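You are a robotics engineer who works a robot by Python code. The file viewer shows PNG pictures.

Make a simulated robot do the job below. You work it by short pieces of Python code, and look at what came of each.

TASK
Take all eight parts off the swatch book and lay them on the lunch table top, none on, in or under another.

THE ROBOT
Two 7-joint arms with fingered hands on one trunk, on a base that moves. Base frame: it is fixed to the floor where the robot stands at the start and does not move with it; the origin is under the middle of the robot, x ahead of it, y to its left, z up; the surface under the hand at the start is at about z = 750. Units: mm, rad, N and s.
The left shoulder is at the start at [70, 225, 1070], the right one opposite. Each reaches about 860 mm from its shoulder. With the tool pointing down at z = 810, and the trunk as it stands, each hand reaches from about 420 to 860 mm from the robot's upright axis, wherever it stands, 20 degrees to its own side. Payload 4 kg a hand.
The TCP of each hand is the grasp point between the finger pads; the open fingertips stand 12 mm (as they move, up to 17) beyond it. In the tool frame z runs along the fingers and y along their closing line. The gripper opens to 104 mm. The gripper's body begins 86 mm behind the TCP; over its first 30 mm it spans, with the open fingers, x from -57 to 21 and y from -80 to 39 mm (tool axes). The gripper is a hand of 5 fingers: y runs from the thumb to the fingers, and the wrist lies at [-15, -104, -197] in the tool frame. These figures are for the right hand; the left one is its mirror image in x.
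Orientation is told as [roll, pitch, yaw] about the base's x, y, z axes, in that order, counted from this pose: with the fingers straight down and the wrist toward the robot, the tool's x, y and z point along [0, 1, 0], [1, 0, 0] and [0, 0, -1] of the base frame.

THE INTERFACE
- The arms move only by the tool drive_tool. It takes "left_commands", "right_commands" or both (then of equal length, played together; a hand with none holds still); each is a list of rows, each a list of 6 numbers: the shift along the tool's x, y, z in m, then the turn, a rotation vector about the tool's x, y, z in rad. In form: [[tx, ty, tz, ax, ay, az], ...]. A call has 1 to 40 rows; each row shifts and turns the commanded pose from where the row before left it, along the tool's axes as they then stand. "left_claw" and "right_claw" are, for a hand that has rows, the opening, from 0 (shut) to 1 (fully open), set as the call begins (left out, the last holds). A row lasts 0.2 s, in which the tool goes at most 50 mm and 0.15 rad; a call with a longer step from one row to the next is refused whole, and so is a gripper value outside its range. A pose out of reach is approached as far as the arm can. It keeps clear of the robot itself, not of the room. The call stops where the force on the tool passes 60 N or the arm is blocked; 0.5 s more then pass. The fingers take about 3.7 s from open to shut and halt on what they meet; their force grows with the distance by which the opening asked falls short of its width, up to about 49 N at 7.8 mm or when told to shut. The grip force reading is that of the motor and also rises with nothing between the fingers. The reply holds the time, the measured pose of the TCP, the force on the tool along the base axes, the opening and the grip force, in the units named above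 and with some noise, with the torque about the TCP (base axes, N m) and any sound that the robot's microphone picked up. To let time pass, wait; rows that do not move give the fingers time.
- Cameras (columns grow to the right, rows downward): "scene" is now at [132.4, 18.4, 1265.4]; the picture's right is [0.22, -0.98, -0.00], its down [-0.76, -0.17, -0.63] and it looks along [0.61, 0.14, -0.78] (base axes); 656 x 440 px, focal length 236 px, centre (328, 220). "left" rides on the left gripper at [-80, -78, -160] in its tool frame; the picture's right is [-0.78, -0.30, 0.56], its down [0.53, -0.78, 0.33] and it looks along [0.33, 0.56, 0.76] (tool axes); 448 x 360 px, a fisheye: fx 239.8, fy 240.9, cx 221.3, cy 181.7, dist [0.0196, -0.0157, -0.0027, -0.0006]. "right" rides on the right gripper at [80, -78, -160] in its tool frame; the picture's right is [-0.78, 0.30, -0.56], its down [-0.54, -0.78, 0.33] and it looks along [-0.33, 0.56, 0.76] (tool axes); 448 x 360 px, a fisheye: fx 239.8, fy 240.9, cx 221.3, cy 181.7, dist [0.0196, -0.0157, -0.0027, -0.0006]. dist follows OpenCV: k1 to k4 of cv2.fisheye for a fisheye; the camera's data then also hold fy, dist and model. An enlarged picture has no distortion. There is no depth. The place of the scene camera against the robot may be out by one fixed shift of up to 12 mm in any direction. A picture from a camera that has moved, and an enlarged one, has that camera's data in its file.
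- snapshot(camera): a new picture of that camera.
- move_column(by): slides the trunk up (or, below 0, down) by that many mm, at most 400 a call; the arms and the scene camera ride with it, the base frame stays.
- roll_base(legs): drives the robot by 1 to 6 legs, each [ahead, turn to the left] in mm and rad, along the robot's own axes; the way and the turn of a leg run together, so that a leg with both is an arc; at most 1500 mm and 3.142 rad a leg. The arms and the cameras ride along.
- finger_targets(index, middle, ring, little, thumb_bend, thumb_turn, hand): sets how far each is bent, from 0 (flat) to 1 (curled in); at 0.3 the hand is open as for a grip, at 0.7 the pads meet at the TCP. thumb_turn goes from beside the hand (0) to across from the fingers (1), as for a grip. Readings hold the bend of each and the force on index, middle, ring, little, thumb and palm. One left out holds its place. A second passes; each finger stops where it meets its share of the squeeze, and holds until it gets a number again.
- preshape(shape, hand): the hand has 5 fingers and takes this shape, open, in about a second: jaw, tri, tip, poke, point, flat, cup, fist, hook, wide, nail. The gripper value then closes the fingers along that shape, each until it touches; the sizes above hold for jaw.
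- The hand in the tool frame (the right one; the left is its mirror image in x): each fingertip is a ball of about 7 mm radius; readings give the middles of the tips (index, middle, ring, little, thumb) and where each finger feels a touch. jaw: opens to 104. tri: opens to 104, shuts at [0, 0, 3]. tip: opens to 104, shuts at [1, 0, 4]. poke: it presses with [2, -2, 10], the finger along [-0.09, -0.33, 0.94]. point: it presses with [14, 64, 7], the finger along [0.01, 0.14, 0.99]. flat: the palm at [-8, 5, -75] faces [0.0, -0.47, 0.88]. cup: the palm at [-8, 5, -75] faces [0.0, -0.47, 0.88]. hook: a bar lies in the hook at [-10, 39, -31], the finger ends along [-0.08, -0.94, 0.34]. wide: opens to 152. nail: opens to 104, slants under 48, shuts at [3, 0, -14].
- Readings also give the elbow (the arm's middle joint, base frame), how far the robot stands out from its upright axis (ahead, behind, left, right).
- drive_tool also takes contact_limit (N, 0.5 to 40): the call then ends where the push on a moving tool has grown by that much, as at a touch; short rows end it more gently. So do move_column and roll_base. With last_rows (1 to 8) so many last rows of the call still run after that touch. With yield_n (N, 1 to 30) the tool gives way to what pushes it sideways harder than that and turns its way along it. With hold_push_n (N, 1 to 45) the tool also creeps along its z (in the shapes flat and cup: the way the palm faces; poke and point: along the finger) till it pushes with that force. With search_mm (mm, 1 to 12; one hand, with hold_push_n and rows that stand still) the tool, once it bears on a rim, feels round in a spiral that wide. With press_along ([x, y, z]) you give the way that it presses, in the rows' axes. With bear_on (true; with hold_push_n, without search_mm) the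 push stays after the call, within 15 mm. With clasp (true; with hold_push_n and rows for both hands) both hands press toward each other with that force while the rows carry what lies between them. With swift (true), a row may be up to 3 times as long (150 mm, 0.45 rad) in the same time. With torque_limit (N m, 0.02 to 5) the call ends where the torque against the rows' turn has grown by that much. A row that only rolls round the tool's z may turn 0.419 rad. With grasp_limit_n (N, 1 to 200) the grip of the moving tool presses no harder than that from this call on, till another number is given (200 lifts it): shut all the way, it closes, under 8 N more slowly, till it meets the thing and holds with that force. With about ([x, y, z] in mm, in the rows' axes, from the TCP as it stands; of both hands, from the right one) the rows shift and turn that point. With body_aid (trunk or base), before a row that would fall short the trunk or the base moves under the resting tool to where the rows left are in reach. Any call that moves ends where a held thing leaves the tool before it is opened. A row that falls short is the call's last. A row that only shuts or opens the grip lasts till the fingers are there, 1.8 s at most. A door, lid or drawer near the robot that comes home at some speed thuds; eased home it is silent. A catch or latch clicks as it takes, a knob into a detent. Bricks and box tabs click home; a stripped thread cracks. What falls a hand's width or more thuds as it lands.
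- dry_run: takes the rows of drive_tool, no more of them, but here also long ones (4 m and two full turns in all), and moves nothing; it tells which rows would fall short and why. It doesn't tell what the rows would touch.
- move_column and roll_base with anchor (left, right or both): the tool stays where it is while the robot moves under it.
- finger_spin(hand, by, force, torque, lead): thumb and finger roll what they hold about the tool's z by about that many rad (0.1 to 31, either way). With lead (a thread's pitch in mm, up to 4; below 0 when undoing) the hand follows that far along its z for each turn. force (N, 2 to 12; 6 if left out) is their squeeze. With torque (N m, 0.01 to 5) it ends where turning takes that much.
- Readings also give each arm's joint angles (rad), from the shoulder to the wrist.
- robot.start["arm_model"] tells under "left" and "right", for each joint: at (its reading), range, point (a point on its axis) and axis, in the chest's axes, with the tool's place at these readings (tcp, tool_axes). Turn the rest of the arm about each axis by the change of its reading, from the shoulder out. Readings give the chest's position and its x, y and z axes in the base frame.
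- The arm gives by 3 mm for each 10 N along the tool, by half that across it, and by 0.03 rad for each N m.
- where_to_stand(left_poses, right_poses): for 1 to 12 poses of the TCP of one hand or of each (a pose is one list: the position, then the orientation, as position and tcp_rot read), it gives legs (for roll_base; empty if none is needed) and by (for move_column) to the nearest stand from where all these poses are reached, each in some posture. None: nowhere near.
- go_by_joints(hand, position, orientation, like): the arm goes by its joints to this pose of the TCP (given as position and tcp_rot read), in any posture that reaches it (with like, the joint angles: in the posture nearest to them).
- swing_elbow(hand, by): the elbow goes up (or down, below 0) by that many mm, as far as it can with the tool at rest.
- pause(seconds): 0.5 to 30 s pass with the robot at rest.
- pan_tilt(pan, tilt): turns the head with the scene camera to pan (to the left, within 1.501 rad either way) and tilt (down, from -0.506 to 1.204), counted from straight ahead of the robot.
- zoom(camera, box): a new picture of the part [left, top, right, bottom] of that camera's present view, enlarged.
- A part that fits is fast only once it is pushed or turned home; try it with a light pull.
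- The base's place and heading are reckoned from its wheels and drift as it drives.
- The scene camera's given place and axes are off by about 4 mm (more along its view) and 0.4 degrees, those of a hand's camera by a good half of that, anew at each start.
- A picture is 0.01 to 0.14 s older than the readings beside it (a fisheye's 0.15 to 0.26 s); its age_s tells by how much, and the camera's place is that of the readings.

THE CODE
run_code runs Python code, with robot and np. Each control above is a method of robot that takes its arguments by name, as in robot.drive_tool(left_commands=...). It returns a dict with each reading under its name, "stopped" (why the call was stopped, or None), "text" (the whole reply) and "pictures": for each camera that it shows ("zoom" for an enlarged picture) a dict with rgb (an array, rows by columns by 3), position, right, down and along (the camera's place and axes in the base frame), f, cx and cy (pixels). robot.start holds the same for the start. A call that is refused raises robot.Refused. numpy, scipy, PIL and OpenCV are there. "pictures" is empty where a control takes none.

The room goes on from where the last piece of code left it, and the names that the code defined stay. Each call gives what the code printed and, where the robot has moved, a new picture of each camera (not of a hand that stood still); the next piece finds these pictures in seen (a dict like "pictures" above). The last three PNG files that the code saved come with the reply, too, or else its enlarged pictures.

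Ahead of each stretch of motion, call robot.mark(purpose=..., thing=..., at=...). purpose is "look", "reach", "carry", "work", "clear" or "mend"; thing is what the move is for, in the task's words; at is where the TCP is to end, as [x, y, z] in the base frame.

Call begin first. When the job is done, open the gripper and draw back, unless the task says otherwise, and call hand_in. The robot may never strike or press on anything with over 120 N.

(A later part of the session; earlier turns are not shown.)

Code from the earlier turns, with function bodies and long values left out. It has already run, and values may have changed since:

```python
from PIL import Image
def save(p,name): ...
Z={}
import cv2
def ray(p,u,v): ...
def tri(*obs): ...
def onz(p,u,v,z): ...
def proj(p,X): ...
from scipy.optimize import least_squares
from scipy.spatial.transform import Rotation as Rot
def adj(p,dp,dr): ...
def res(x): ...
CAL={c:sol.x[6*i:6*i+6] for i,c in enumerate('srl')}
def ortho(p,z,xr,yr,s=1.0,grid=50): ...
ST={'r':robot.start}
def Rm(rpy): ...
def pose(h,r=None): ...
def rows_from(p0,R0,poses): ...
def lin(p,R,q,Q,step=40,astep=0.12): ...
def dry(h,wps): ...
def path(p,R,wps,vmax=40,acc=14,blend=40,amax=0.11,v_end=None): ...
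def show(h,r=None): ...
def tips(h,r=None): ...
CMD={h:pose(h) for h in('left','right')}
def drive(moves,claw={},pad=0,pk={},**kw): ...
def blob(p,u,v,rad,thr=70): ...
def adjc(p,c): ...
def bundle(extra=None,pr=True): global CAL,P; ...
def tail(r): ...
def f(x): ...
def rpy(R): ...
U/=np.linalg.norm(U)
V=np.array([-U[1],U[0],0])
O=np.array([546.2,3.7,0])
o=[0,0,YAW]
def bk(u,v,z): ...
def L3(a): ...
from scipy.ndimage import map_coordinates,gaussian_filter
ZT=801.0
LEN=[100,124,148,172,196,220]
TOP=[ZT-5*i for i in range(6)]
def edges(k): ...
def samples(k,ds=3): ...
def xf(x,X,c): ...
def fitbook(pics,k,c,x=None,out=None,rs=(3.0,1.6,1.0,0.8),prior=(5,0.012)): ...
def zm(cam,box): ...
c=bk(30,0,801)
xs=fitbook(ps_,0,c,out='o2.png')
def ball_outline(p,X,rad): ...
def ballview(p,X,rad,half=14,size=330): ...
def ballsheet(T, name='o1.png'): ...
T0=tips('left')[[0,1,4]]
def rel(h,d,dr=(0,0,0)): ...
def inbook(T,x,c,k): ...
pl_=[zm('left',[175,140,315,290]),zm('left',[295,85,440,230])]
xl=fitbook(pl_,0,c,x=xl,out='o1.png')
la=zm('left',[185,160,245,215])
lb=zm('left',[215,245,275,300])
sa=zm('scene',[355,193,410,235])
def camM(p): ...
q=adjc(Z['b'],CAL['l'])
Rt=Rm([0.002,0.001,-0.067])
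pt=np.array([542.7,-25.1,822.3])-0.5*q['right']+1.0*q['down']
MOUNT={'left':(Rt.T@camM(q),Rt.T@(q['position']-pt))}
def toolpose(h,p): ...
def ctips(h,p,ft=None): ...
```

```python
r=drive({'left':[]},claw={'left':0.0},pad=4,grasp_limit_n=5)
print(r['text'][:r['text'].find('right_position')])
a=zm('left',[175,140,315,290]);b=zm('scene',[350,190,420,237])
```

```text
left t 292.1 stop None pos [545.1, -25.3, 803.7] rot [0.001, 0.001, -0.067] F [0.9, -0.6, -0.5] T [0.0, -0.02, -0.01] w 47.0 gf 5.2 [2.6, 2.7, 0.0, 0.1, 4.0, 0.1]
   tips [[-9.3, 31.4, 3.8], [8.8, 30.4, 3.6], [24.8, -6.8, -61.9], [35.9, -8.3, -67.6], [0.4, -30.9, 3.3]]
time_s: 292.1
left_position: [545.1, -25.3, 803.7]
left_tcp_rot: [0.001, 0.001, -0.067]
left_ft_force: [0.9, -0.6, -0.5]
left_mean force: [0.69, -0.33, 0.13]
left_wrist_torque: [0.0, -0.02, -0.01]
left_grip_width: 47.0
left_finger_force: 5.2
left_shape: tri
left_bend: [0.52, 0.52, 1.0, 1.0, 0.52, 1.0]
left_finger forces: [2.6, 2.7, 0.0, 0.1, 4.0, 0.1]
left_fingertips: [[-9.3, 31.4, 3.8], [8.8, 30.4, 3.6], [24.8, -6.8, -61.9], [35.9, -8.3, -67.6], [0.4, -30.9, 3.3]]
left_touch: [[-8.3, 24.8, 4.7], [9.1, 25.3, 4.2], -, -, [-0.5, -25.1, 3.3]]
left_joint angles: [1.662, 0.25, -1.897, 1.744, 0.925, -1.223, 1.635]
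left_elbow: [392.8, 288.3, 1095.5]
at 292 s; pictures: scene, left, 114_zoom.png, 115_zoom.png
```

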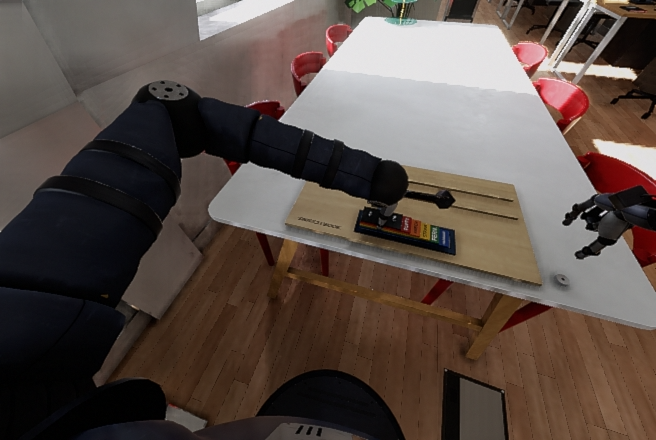

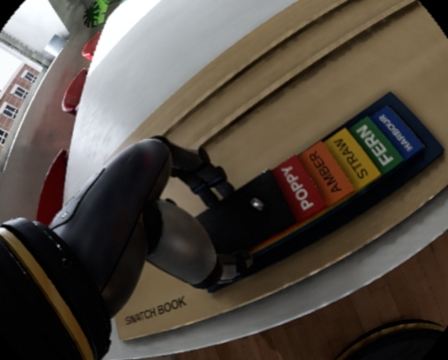

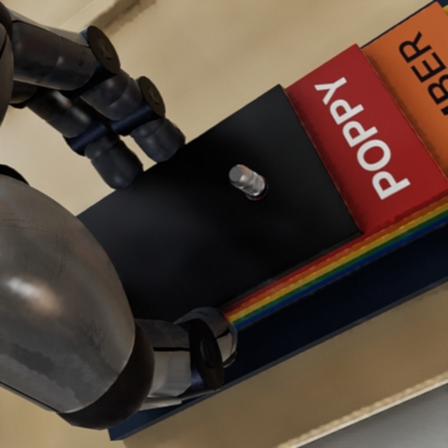

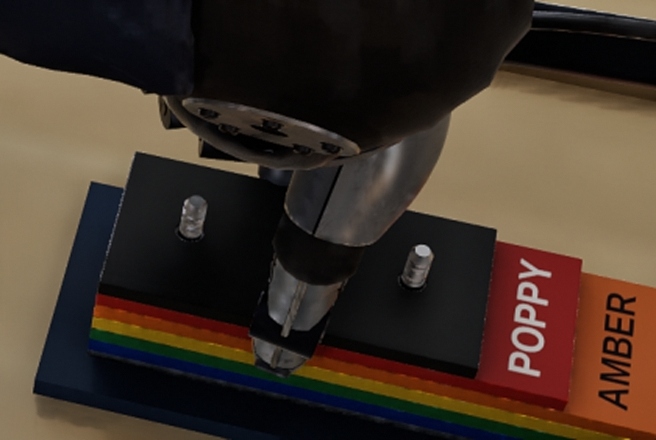

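```python
robot.mark(purpose='carry',thing='black cover of the swatch book',at=[772,362,762])
r=drive({'left':[rel('left',[0,0,24])]},pk=dict(vmax=4,acc=2),contact_limit=5)
a=zm('left',[175,140,315,290]);b=zm('scene',[350,185,420,232]);print(r['left_touch'])
```

```text
left t 294.1 stop None pos [542.9, -25.1, 827.1] rot [0.002, -0.001, -0.067] F [0.0, -0.2, -0.5] T [0.02, 0.03, 0.03] w 46.7 gf 5.0 [2.3, 2.2, 0.0, 0.0, 4.5, 0.0]
   tips [[-9.3, 31.4, 3.8], [8.8, 30.4, 3.6], [24.2, -5.9, -63.4], [37.2, -5.3, -68.9], [0.4, -30.9, 3.3]]
[[-9.3, 24.5, 3.2], [9.1, 26.0, 4.2], None, None, [-0.2, -24.8, 2.8]]
at 294 s; pictures: scene, left, 118_zoom.png, 119_zoom.png
```

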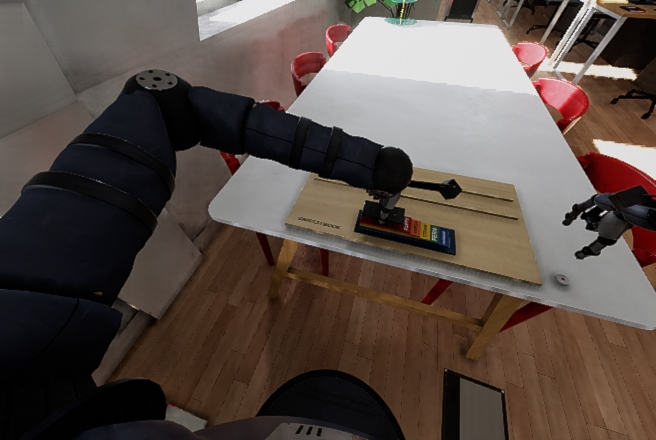

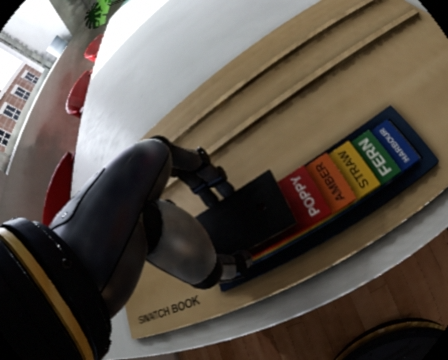

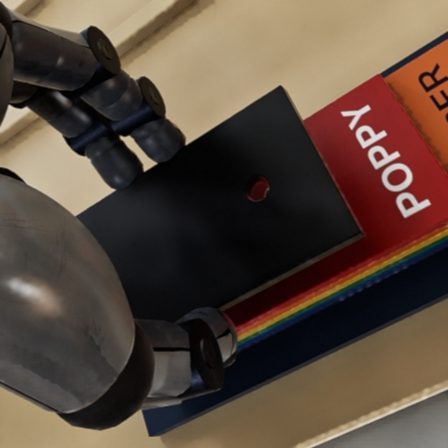

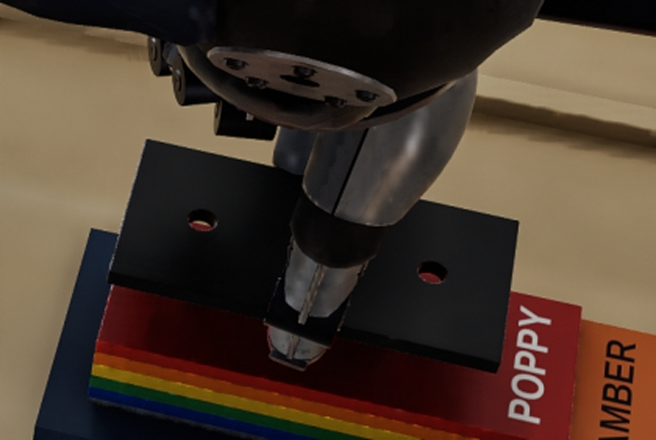

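```python
def place(h,xy,ori,zt=774,via=850):
    p,R=CMD[h]
    r=drive({h:[([p[0],p[1],via],rpy(R)),([xy[0],xy[1],via-25],ori),([xy[0],xy[1],zt],ori)]},pk=dict(vmax=40,acc=11,blend=35))
    if not r['stopped']:
        r=drive({h:[([xy[0],xy[1],zt-14],ori)]},pk=dict(vmax=2,acc=3),contact_limit=2.5)
    print(r.get(h+'_touch'));return r
r=place('left',[772,362],o)
a=zm('left',[165,130,325,300]);b=zm('scene',[235,125,325,185])
```

```text
left t 297.8 stop None pos [772.2, 362.7, 772.5] rot [0.001, 0.001, -0.067] F [-0.4, -0.3, -0.8] T [-0.01, 0.0, 0.02] w 46.7 gf 5.3 [2.3, 2.2, 0.1, 0.0, 4.4, 0.0]
   tips [[-9.1, 30.4, 3.4], [8.8, 30.4, 3.6], [24.2, -5.9, -63.4], [37.2, -5.3, -68.9], [0.4, -30.9, 3.3]]
left t 299.9 stop stopped in row 7 (left hand): the force on the tool changed by as much as was asked; the commanded pose now lies on the row's line, as far along as the tool got pos [770.7, 362.8, 763.5] rot [0.001, 0.001, -0.067] F [-0.4, -0.3, 0.5] T [-0.03, 0.04, 0.0] w 45.8 gf 4.8 [2.1, 1.8, 0.0, 0.0, 4.8, 0.0]
   tips [[-9.1, 30.4, 3.4], [9.0, 29.9, 3.6], [25.4, -5.4, -63.5], [37.2, -5.3, -68.9], [-1.0, -30.7, 2.8]]
[[-8.9, 25.3, 4.2], [9.1, 23.5, 4.6], None, None, [-1.2, -27.0, 5.6]]
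at 300 s; pictures: scene, left, 123_zoom.png, 124_zoom.png
```

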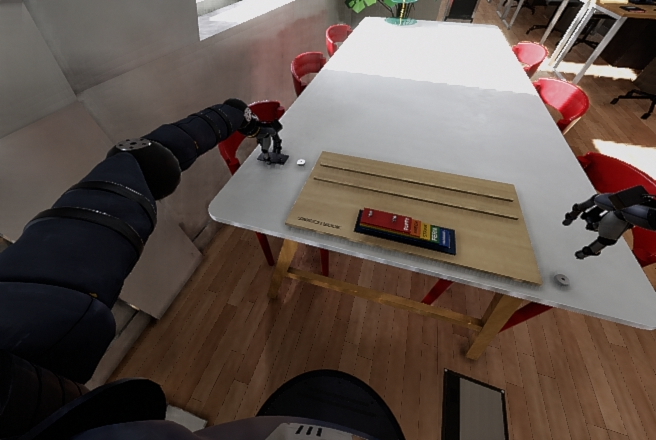

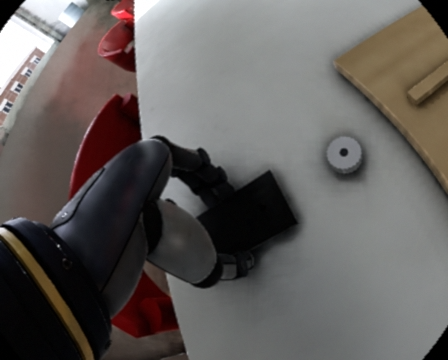

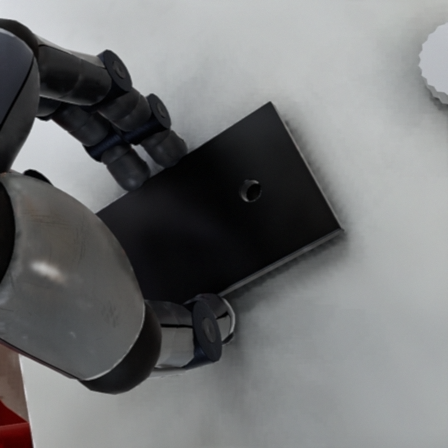

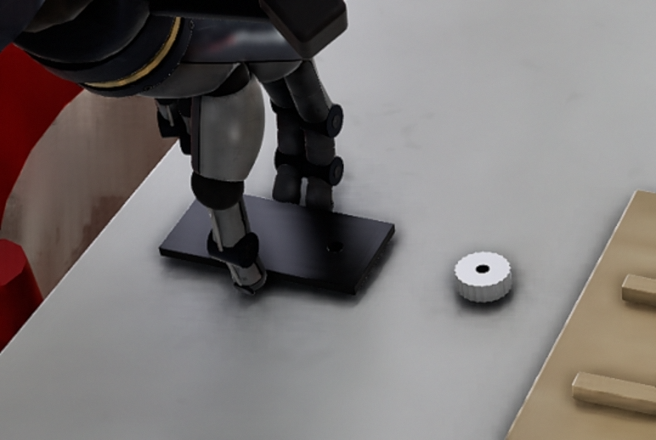

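```python
import re,ast
def sync(h):
    t=robot.dry_run(**{h+'_commands':[[0.]*6]})['text']
    T=np.array(ast.literal_eval(re.search(r'\[\[.*\]\]',t).group(0)));R=CMD[h][1]
    p=(T-np.array(ST['r'][h+'_fingertips'])@R.T).mean(0);print('sync',p.round(1),CMD[h][0].round(1));CMD[h]=(p,R)
o=[0,0,-0.066]
def release(h,thing):
    p=CMD[h][0];robot.mark(purpose='clear',thing=thing,at=L3(p+[0,0,40]))
    drive({h:[]},claw={h:62/104},pad=2);sync(h)
def approach(h,k,thing,off=(0,0,0)):
    g=bk(LEN[k]/2-20,0,TOP[k]+2)+np.array(off);p,R=CMD[h]
    robot.mark(purpose='reach',thing=thing,at=L3(g))
    r=drive({h:[([p[0],p[1],max(p[2],825)],rpy(R)),([g[0],g[1],862],o),(g+[0,0,14],o)]},pk=dict(vmax=42,acc=12,blend=32))
    if not r['stopped']: r=drive({h:[(g,o)]},pk=dict(vmax=5,acc=5),contact_limit=3)
    return r
release('left','black cover of the swatch book')
r=approach('left',1,'POPPY leaf of the swatch book',off=(0.8,0,0))
def lookL(k):
    global xl,pl_
    pl_=[zm('left',[175,140,315,290]),zm('left',[285,85,430,230])]
    xl=fitbook(pl_,k,c,x=np.array([0.7,-0.8,-2,-0.009,0.012,-0.0064]),out='o1.png');T=inbook(ctips('left',pl_[0]),xl,c,k);print(T);return T
T=lookL(1)
```

```text
left t 301.6 stop None pos [770.8, 363.1, 763.4] rot [0.002, 0.001, -0.067] F [-0.4, 0.3, 2.0] T [0.02, -0.06, 0.0] w 64.4 gf 0.1 [0.0, 1.2, 0.1, 0.0, 0.0, 0.0]
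   tips [[-9.1, 38.4, 4.7], [8.8, 38.5, 3.4], [25.0, -7.3, -55.8], [36.4, -8.0, -62.0], [0.3, -39.9, 2.5]]
sync [771.6 362.7 762. ] [770.7 362.8 763.5]
left t 305.4 stop None pos [543.7, -39.2, 810.9] rot [0.002, 0.001, -0.067] F [-0.3, 0.6, 1.6] T [-0.01, 0.0, 0.0] w 64.3 gf 0.0 [0.0, 0.0, 0.0, 0.1, 0.1, 0.0]
   tips [[-9.1, 38.4, 4.7], [8.9, 38.0, 3.9], [25.0, -7.3, -55.8], [36.6, -8.7, -62.0], [0.3, -39.9, 2.5]]
left t 306.6 stop None pos [544.2, -38.7, 797.6] rot [0.002, 0.001, -0.067] F [-0.1, -0.3, -0.7] T [-0.01, 0.02, -0.01] w 64.3 gf 0.0 [0.1, 0.0, 0.1, 0.1, 0.0, 0.0]
   tips [[-9.1, 38.4, 4.7], [8.9, 38.0, 3.9], [25.0, -7.3, -55.8], [36.6, -8.7, -62.0], [0.3, -39.9, 2.5]]
book shift [-3.64  0.63 -3.05] rot [-0.0182 -0.2785  0.0001] n 407 inl 0.82
[[ 51.5  39.3 -14. ]
 [ 33.5  39.2 -13.1]
 [ 41.8 -35.3   9.8]]
at 307 s; pictures: scene, left, o1.png
```

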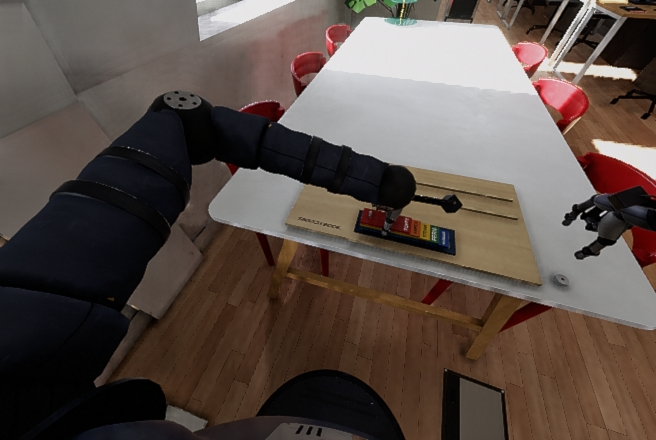

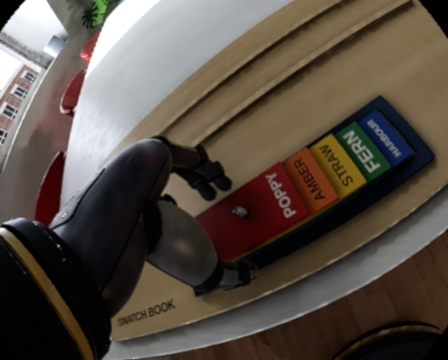

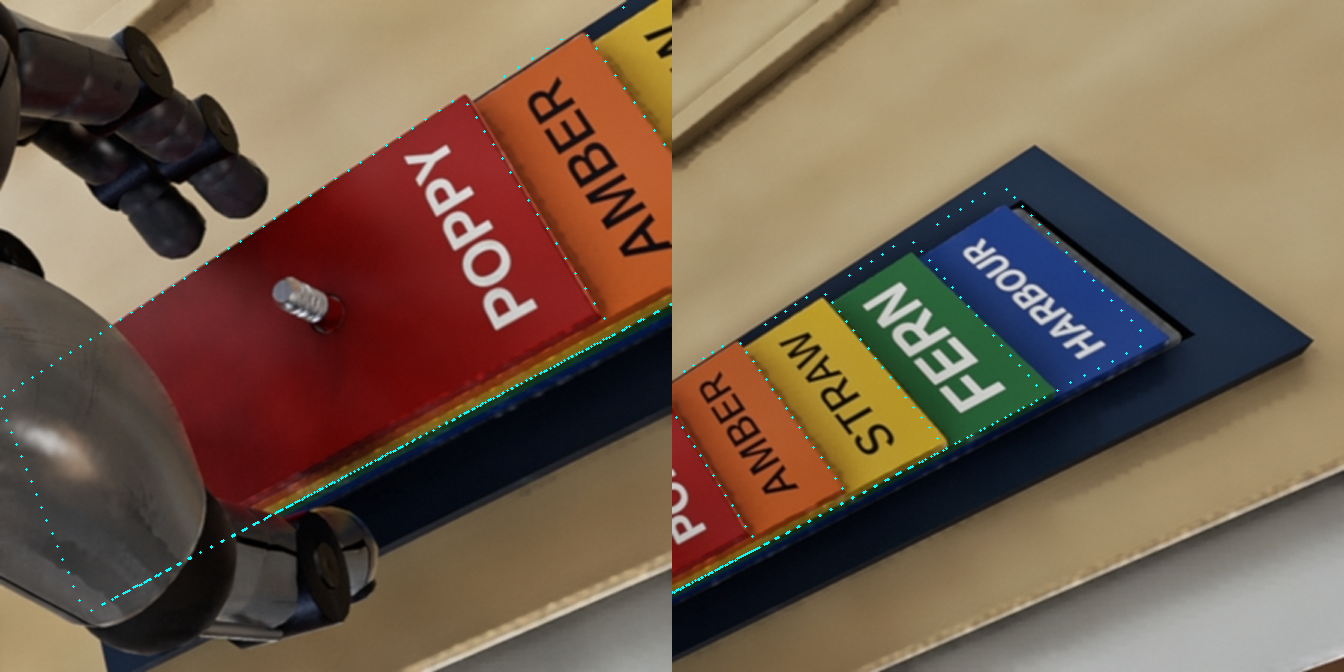

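```python
def edges(k):
    E=[]
    for i in range(k,6):
        e=LEN[i]-20;z=TOP[i];s=-20 if i==k else LEN[i-1]-20+6
        E+=[((s,25,z),(e,25,z)),((e,25,z),(e,-25,z))]
    return E
def fitbook(pics,k,c,x=None,out=None,rs=(3.0,2.0,1.2,0.8),rsig=0.002,E=None):
    S,T=samples(k);x=np.zeros(6) if x is None else x.copy();x0=x.copy()
    ims=[gaussian_filter((p['rgb']/255.)**0.6,(0.8,0.8,0)) for p in pics]
    for rad in rs:
        M=[]
        for p,im in zip(pics,ims):
            X=xf(x,S,c);uv=proj(p,X);t=proj(p,xf(x,S+T,c))-uv;t/=np.linalg.norm(t,axis=1)[:,None];n=np.c_[-t[:,1],t[:,0]]
            sc_=p['f']/((X-p['position'])@p['along']);H,W=im.shape[:2];idx=[];pt=[]
            for i in range(len(S)):
                m=rad*sc_[i]+2
                if not(m<uv[i,0]<W-m and m<uv[i,1]<H-m):continue
                d=np.arange(-rad*sc_[i],rad*sc_[i],0.25);q=uv[i]+d[:,None]*n[i]
                prof=np.mean([np.stack([map_coordinates(im[...,ch],[q[:,1]+j*t[i,1],q[:,0]+j*t[i,0]],order=1) for ch in range(3)],1) for j in(-2,0,2)],0)
                g=np.linalg.norm(gaussian_filter(prof,(2,0),order=(1,0),mode='nearest'),axis=1)*4;j=g.argmax()
                if g[j]>0.03 and 1<j<len(d)-2:idx.append(i);pt.append(q[j])
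            if idx:M.append((p,np.array(idx),np.array(pt),n[idx],sc_[idx]))
        def f(x):
            e=np.concatenate([((proj(p,xf(x,S[i],c))-q)*n).sum(1)/s/0.3 for p,i,q,n,s in M])
            return np.r_[0.3*np.sign(e)*np.sqrt(np.log1p(e*e)),(x-x0)[:3]/4,(x-x0)[3:]/rsig]
        so=least_squares(f,x,x_scale=[1,1,1,.01,.01,.01]);x=so.x
    print('book shift',x[:3].round(2),'rot',x[3:].round(4),'n',len(so.fun),'inl',(abs(so.fun)<0.3).mean().round(2))
    if out:
        o_=[]
        for p in pics:
            im=cv2.resize(p['rgb'],None,fx=1.5,fy=1.5,interpolation=cv2.INTER_CUBIC)
            for u,v in proj(p,xf(x,S,c)):
                if abs(u)<2000 and abs(v)<2000:cv2.circle(im,(int(round((u+.5)*1.5-.5)),int(round((v+.5)*1.5-.5))),1,(0,255,255),-1)
            o_.append(im)
        Image.fromarray(np.hstack(o_)).save(out)
    return x
T=lookL(1);print(toolpose('left',pl_[0])[0])
```

```text
book shift [ 2.14  0.26 -4.1 ] rot [-0.0093  0.012  -0.0056] n 161 inl 0.87
[[ 51.2  37.4  -1.1]
 [ 33.3  37.   -0.1]
 [ 42.  -40.9   0.3]]
[544.65309045 -38.14890682 795.30311569]
at 307 s; pictures: o1.png
```

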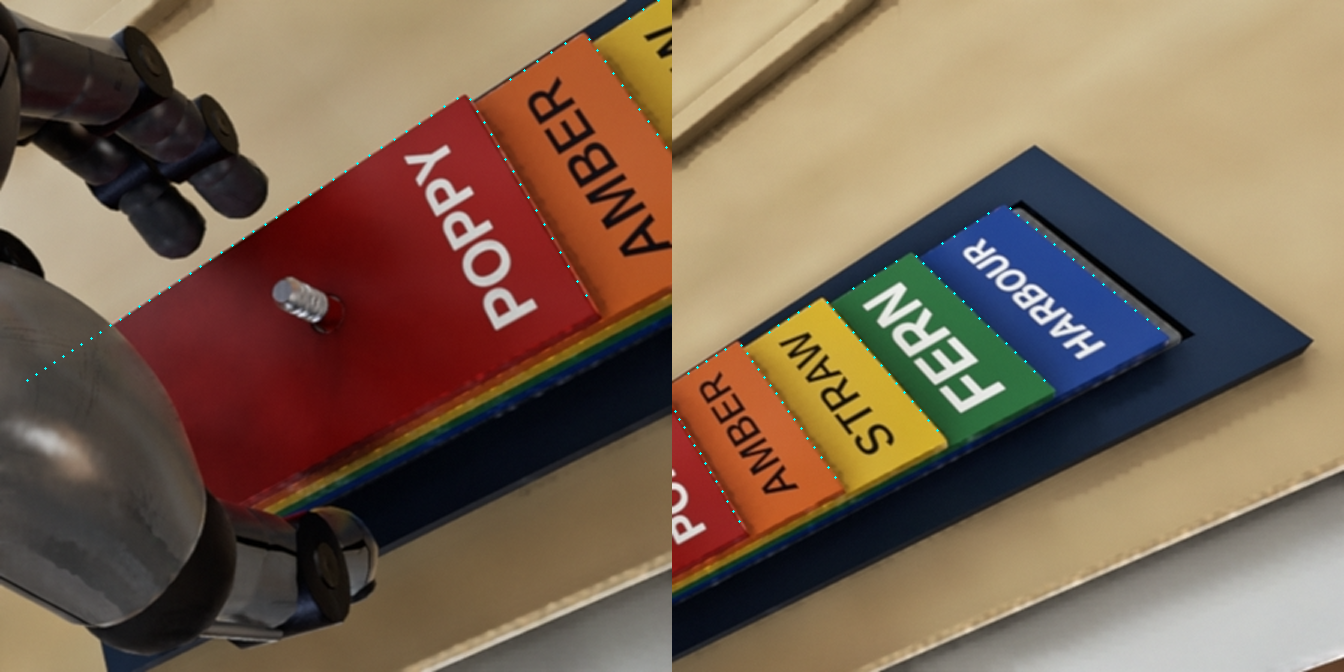

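```python
def grab_lift(h,k,thing,dest,force=5):
    r=drive({h:[]},claw={h:0.0},pad=4,grasp_limit_n=force);print(r.get(h+'_touch'),r.get(h+'_mean force'))
    ff=r[h+'_finger forces']
    if not(44<r[h+'_grip_width']<51 and min(ff[0],ff[1],ff[4])>0.7):
        print('grip not as expected');return r
    robot.mark(purpose='carry',thing=thing,at=dest)
    r=drive({h:[rel(h,[0,0,24+5*k])]},pk=dict(vmax=4,acc=2),contact_limit=5);print(r.get(h+'_touch'));return r
r=grab_lift('left',1,'POPPY leaf of the swatch book',[692,355,763])
a=zm('left',[175,130,325,290]);b=zm('scene',[350,183,430,236])
```

```text
left t 308.7 stop None pos [544.4, -38.6, 797.6] rot [0.002, 0.001, -0.067] F [0.5, -0.1, -0.4] T [-0.02, -0.02, -0.03] w 46.5 gf 4.9 [2.4, 2.0, 0.0, 0.0, 4.0, 0.1]
   tips [[-9.1, 31.0, 4.2], [8.3, 31.2, 3.9], [23.8, -7.0, -61.3], [35.9, -7.9, -66.9], [0.3, -30.7, 2.6]]
[[-9.8, 24.6, 3.6], [8.6, 24.8, 5.1], None, None, [-0.3, -25.5, 3.7]] [0.41, -0.21, 0.08]
left t 310.8 stop None pos [545.3, -38.7, 826.4] rot [0.001, 0.001, -0.067] F [1.1, 0.1, -0.5] T [-0.02, 0.02, 0.03] w 45.7 gf 5.0 [2.3, 2.1, 0.0, 0.0, 4.4, 0.0]
   tips [[-8.7, 29.7, 4.0], [8.3, 31.2, 3.9], [25.3, -4.7, -64.0], [36.9, -5.8, -69.4], [0.3, -30.7, 2.6]]
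[[-8.4, 24.8, 3.9], [8.6, 24.7, 4.4], None, None, [0.2, -24.6, 2.8]]
at 311 s; pictures: scene, left, 137_zoom.png, 138_zoom.png
```

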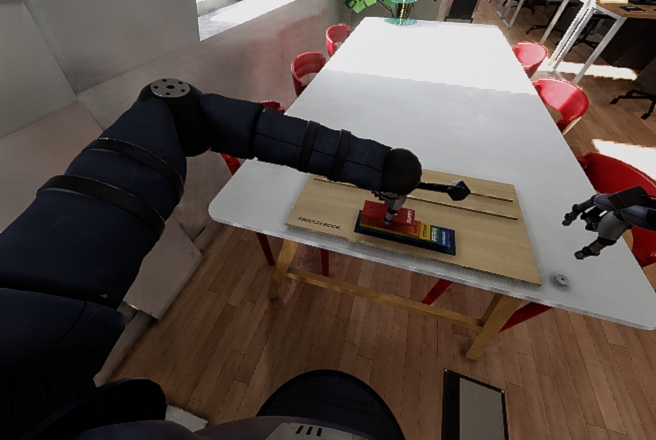

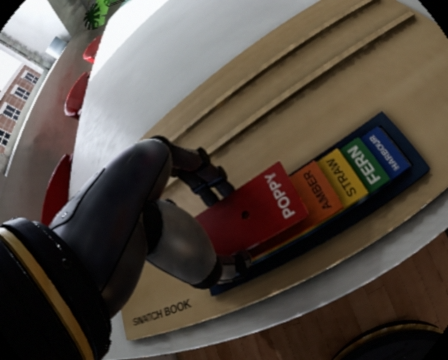

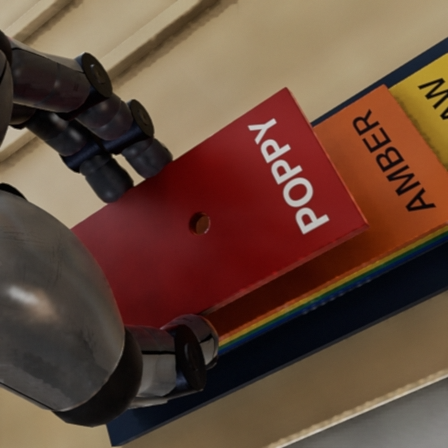

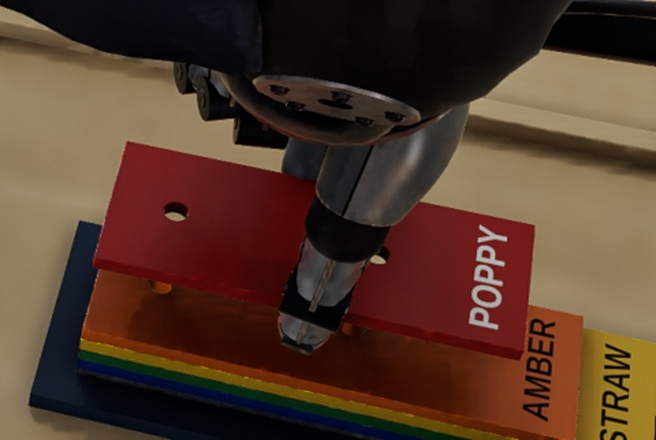

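```python
r=place('left',[691,352],o,zt=770)
a=zm('left',[165,100,345,300]);b=zm('scene',[215,130,320,200])
```

```text
left t 314.4 stop None pos [692.1, 351.3, 769.8] rot [0.001, 0.001, -0.067] F [-0.4, 0.3, -0.3] T [0.06, -0.02, 0.01] w 45.7 gf 5.3 [2.2, 2.1, 0.0, 0.1, 4.4, 0.0]
   tips [[-8.7, 29.7, 4.0], [8.3, 31.2, 3.9], [25.3, -4.7, -64.0], [36.9, -5.8, -69.4], [0.3, -30.7, 2.6]]
left t 316.2 stop stopped in row 6 (left hand): the force on the tool changed by as much as was asked; the commanded pose now lies on the row's line, as far along as the tool got pos [692.4, 351.9, 761.8] rot [0.001, 0.001, -0.067] F [-1.1, -1.2, 0.5] T [-0.01, 0.03, -0.01] w 45.6 gf 5.6 [2.2, 2.0, 0.0, 0.0, 5.5, 0.1]
   tips [[-8.7, 29.7, 4.0], [8.6, 29.7, 4.0], [25.3, -4.7, -64.0], [36.9, -5.8, -69.4], [0.3, -30.7, 2.6]]
[[-8.2, 25.0, 4.2], [9.3, 25.4, 4.4], None, None, [-0.2, -26.9, 5.0]]
at 316 s; pictures: scene, left, 142_zoom.png, 143_zoom.png
```

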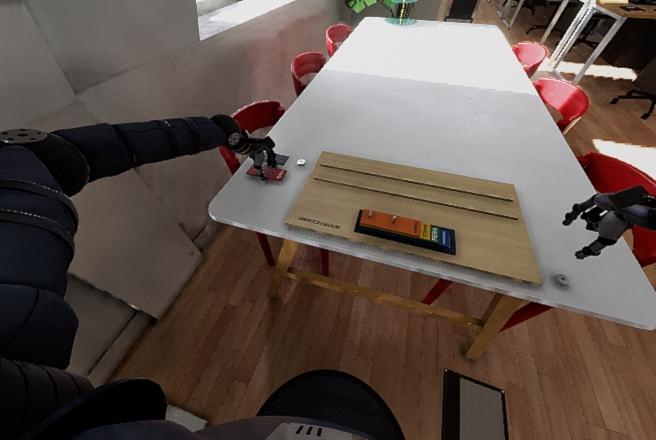

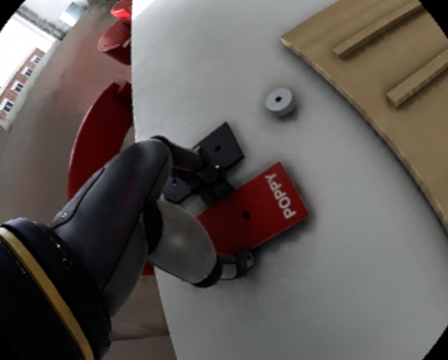

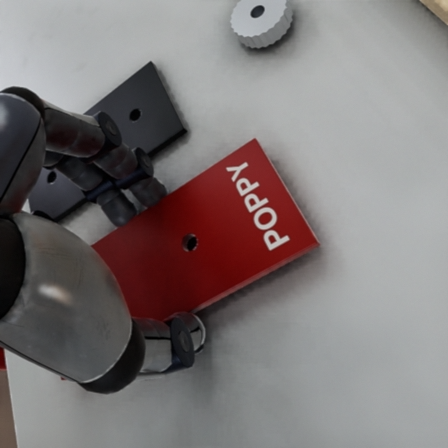

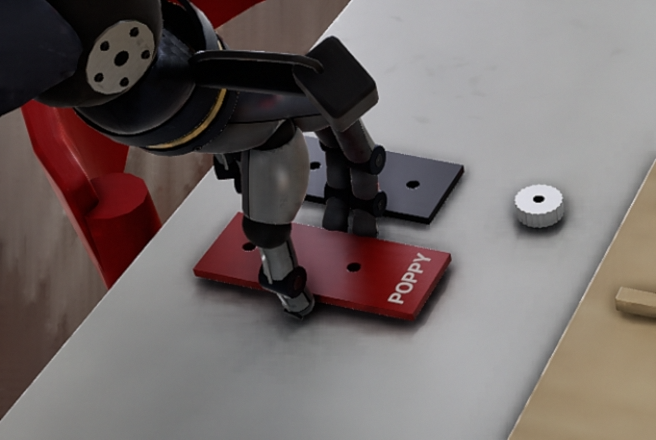

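```python
release('left','POPPY leaf of the swatch book')
r=approach('left',2,'AMBER leaf of the swatch book',off=(1.0,0,0.2))
T=lookL(2);b=zm('scene',[355,193,435,246]);Image.fromarray(b['rgb']).save('o2.png')
```

```text
left t 317.8 stop None pos [692.6, 352.1, 761.6] rot [0.002, 0.001, -0.067] F [-0.3, -0.5, 0.6] T [0.01, 0.0, 0.03] w 64.0 gf 0.1 [0.0, 0.2, 0.0, 0.0, 0.1, 0.0]
   tips [[-8.5, 38.2, 4.3], [8.9, 38.3, 4.3], [24.5, -6.6, -55.8], [36.5, -8.5, -63.1], [0.3, -38.9, 3.1]]
sync [692.1 351.4 762.2] [692.4 351.9 761.8]
left t 321.6 stop None pos [544.5, -49.7, 808.2] rot [0.001, 0.001, -0.067] F [-0.1, -0.2, 0.0] T [0.0, -0.04, 0.01] w 63.8 gf 0.1 [0.0, 0.0, 0.1, 0.0, 0.0, 0.1]
   tips [[-8.5, 38.2, 4.3], [8.9, 38.5, 4.2], [24.9, -7.2, -55.6], [36.2, -9.5, -61.8], [0.3, -38.9, 3.1]]
left t 322.9 stop None pos [544.6, -50.9, 792.7] rot [0.001, 0.001, -0.067] F [-0.4, 0.3, 0.3] T [-0.05, -0.05, 0.01] w 63.8 gf 0.0 [0.0, 0.0, 0.1, 0.0, 0.0, 0.1]
   tips [[-8.5, 38.2, 4.3], [8.9, 38.5, 4.2], [24.9, -7.2, -55.6], [36.2, -9.5, -61.8], [0.3, -38.9, 3.1]]
book shift [ 1.5   0.86 -4.04] rot [-0.0085  0.0121 -0.0066] n 144 inl 0.98
[[ 62.2  37.8  -0.8]
 [ 44.8  38.1  -0.5]
 [ 53.4 -39.3  -0.3]]
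at 323 s; pictures: scene, left, o1.png, o2.png
```

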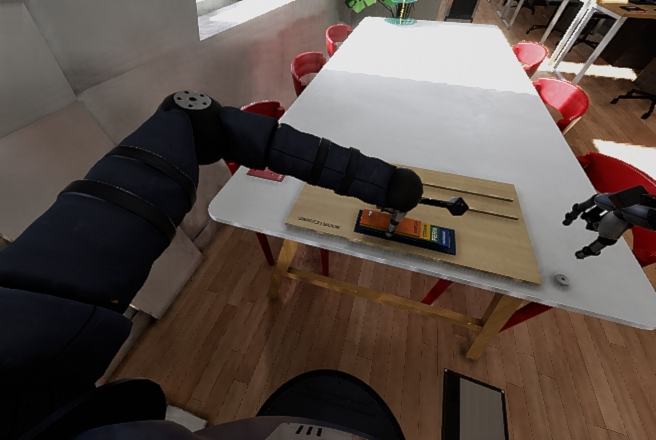

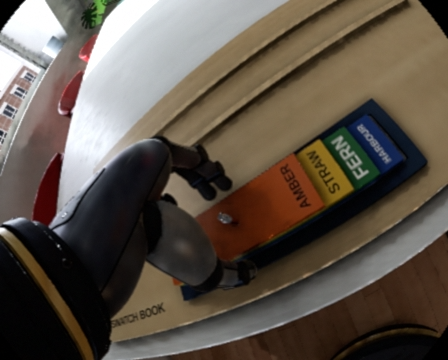

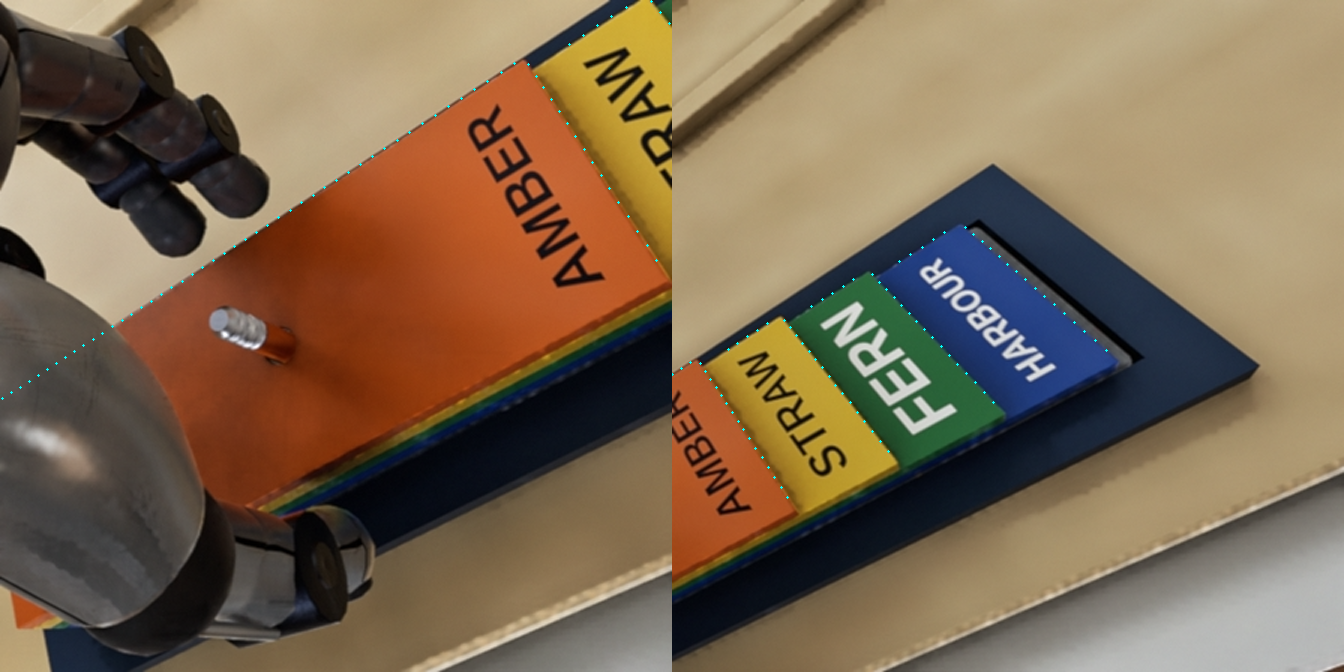

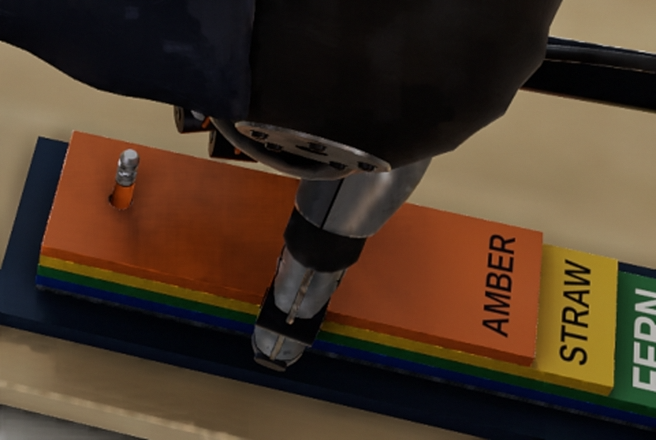

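```python
r=grab_lift('left',2,'AMBER leaf of the swatch book',[611,345,762])
a=zm('left',[175,120,345,300]);b=zm('scene',[350,180,440,240])
```

```text
left t 324.9 stop None pos [545.1, -51.0, 792.5] rot [0.002, 0.001, -0.067] F [1.5, 0.3, -0.7] T [0.0, -0.02, 0.02] w 45.9 gf 5.0 [3.2, 2.9, 0.0, 0.0, 4.3, 0.1]
   tips [[-8.6, 29.3, 4.4], [8.4, 29.8, 4.0], [25.3, -7.1, -61.8], [35.6, -7.1, -67.7], [-0.5, -31.8, 2.6]]
[[-9.2, 24.1, 4.4], [7.8, 24.8, 3.7], None, None, [0.1, -26.2, 3.5]] [1.14, -0.23, -0.18]
left t 327.5 stop None pos [545.9, -48.7, 825.7] rot [0.002, 0.001, -0.067] F [0.6, 1.0, -0.1] T [-0.04, 0.02, 0.01] w 45.8 gf 4.7 [2.7, 2.2, 0.0, 0.1, 4.9, 0.1]
   tips [[-8.6, 29.3, 4.4], [8.4, 29.8, 4.0], [24.7, -6.8, -64.1], [36.9, -5.6, -69.1], [-0.5, -31.8, 2.6]]
[[-8.0, 23.5, 3.7], [7.6, 22.5, 3.9], None, None, [0.3, -27.0, 2.9]]
at 327 s; pictures: scene, left, 155_zoom.png, 156_zoom.png
```

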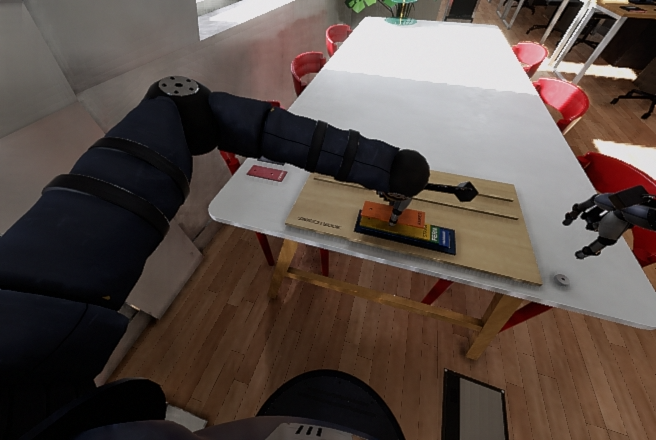

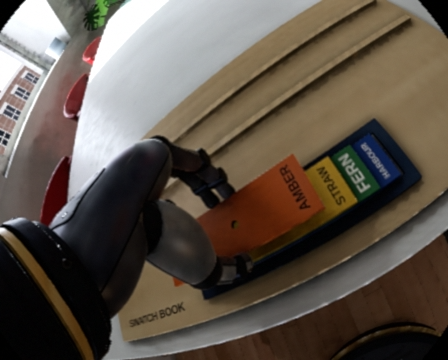

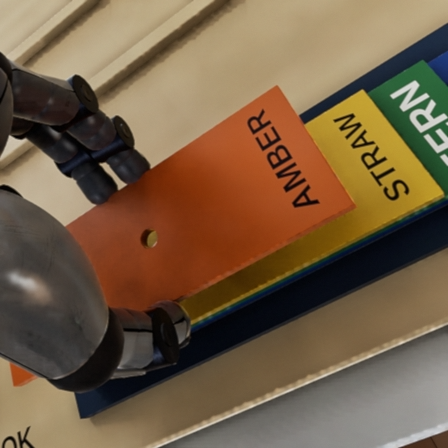

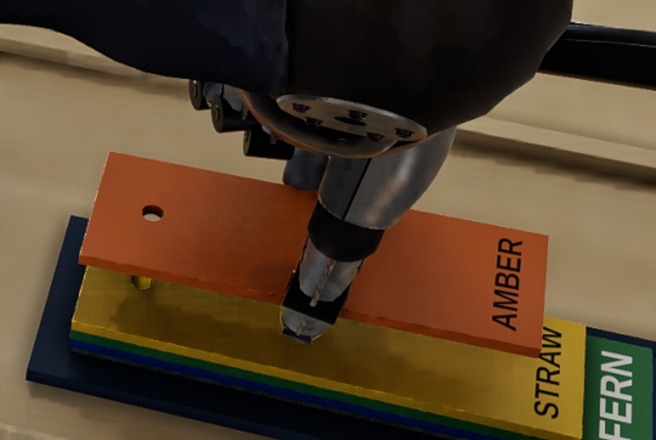

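```python
print(dry('left',[([545,-50,850],o),([611,345,825],o),([611,345,761],o),([611,345,825],o),([543,-62,860],o),([543,-62,788],o),([543,-62,850],o),([533,346,825],o),([533,346,761],o)]))
r=place('left',[612,345],o,zt=769)
a=zm('left',[155,90,355,310]);b=zm('scene',[205,135,320,212])
```

```text
every row is in reach
left fingertips at the last pose, as now bent (base frame): [[559.0, 334.0, 758.0], [560.0, 351.0, 758.0], [526.0, 370.0, 826.0], [527.0, 382.0, 831.0], [499.0, 346.0, 759.0]]
left t 330.9 stop None pos [610.2, 345.0, 769.6] rot [0.001, 0.001, -0.067] F [-0.2, -0.1, -0.9] T [0.0, 0.01, -0.02] w 45.3 gf 4.9 [2.6, 2.4, 0.1, 0.0, 5.1, 0.0]
   tips [[-8.6, 29.3, 4.4], [9.1, 28.5, 3.9], [25.1, -5.6, -64.1], [36.9, -5.6, -69.1], [-0.5, -31.8, 2.6]]
left t 332.6 stop stopped in row 6 (left hand): the force on the tool changed by as much as was asked; the commanded pose now lies on the row's line, as far along as the tool got pos [611.9, 345.6, 762.1] rot [0.001, -0.001, -0.067] F [-0.5, -0.1, 0.0] T [-0.01, -0.05, 0.03] w 45.0 gf 5.2 [3.6, 2.1, 0.0, 0.1, 4.7, 0.0]
   tips [[-9.0, 27.5, 3.9], [9.1, 28.5, 3.9], [25.1, -5.6, -64.1], [36.9, -5.6, -69.1], [-0.3, -32.8, 3.0]]
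[[-9.7, 25.1, 6.1], [8.9, 23.7, 3.2], None, None, [0.6, -27.7, 3.2]]
at 333 s; pictures: scene, left, 161_zoom.png, 162_zoom.png
```

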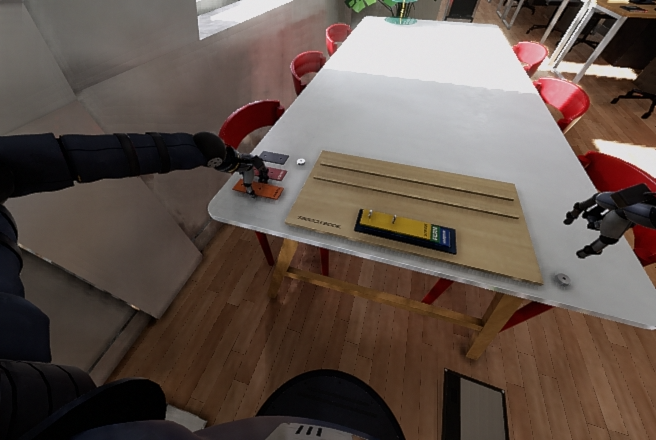

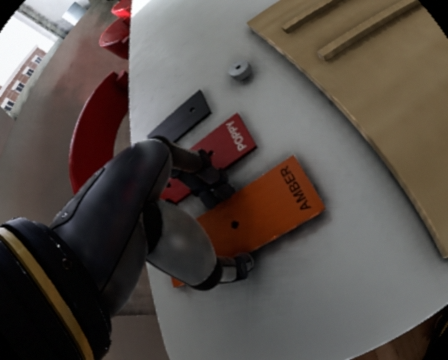

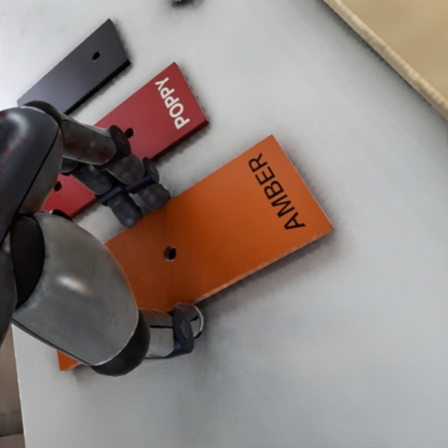

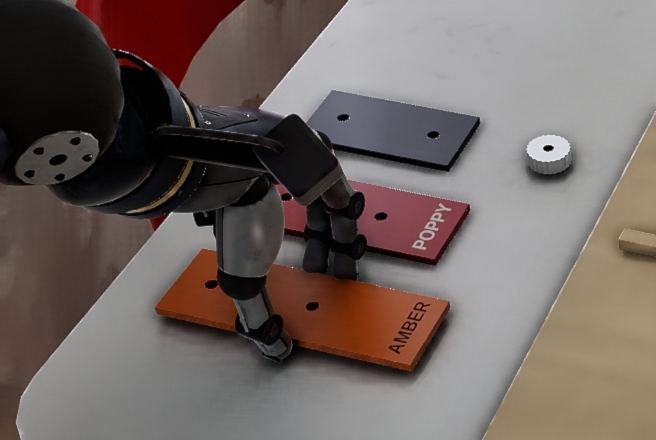

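```python
release('left','AMBER leaf of the swatch book')
r=approach('left',3,'STRAW leaf of the swatch book',off=(1.3,0,0.2))
T=lookL(3);b=zm('scene',[355,193,445,253]);Image.fromarray(b['rgb']).save('o2.png')
```

```text
left t 334.2 stop None pos [611.5, 345.8, 762.9] rot [0.002, 0.001, -0.067] F [-1.0, 1.2, -0.3] T [0.01, 0.0, 0.03] w 61.6 gf 0.1 [0.1, 0.1, 0.0, 0.1, 0.0, 0.0]
   tips [[-8.4, 37.9, 4.7], [9.5, 36.7, 3.8], [24.1, -7.0, -55.0], [35.8, -8.3, -62.0], [0.5, -39.5, 2.2]]
sync [611.8 345.4 761.9] [611.9 345.6 762.1]
left t 337.9 stop None pos [545.8, -62.7, 804.8] rot [0.002, 0.001, -0.067] F [-0.3, -0.3, -0.2] T [-0.01, 0.0, 0.03] w 61.6 gf 0.1 [0.0, 0.0, 0.0, 0.0, 0.0, 0.0]
   tips [[-8.4, 37.9, 4.7], [9.5, 36.7, 3.8], [24.1, -7.0, -55.0], [36.8, -8.3, -61.1], [0.5, -39.5, 2.2]]
left t 339.0 stop None pos [545.1, -61.2, 788.1] rot [0.002, 0.001, -0.067] F [-0.3, -0.1, 0.0] T [0.03, 0.01, 0.03] w 61.6 gf 0.1 [0.1, 0.0, 0.0, 0.0, 0.1, 0.1]
   tips [[-8.4, 37.9, 4.7], [9.5, 36.7, 3.8], [24.1, -7.0, -55.0], [36.8, -8.3, -61.1], [0.5, -39.5, 2.2]]
book shift [-0.18  0.87  3.67] rot [-0.0092  0.012  -0.0064] n 92 inl 0.93
[[ 73.8  41.5  -6.6]
 [ 55.9  40.3  -5.4]
 [ 65.  -35.9  -4.8]]
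at 339 s; pictures: scene, left, o1.png, o2.png
```

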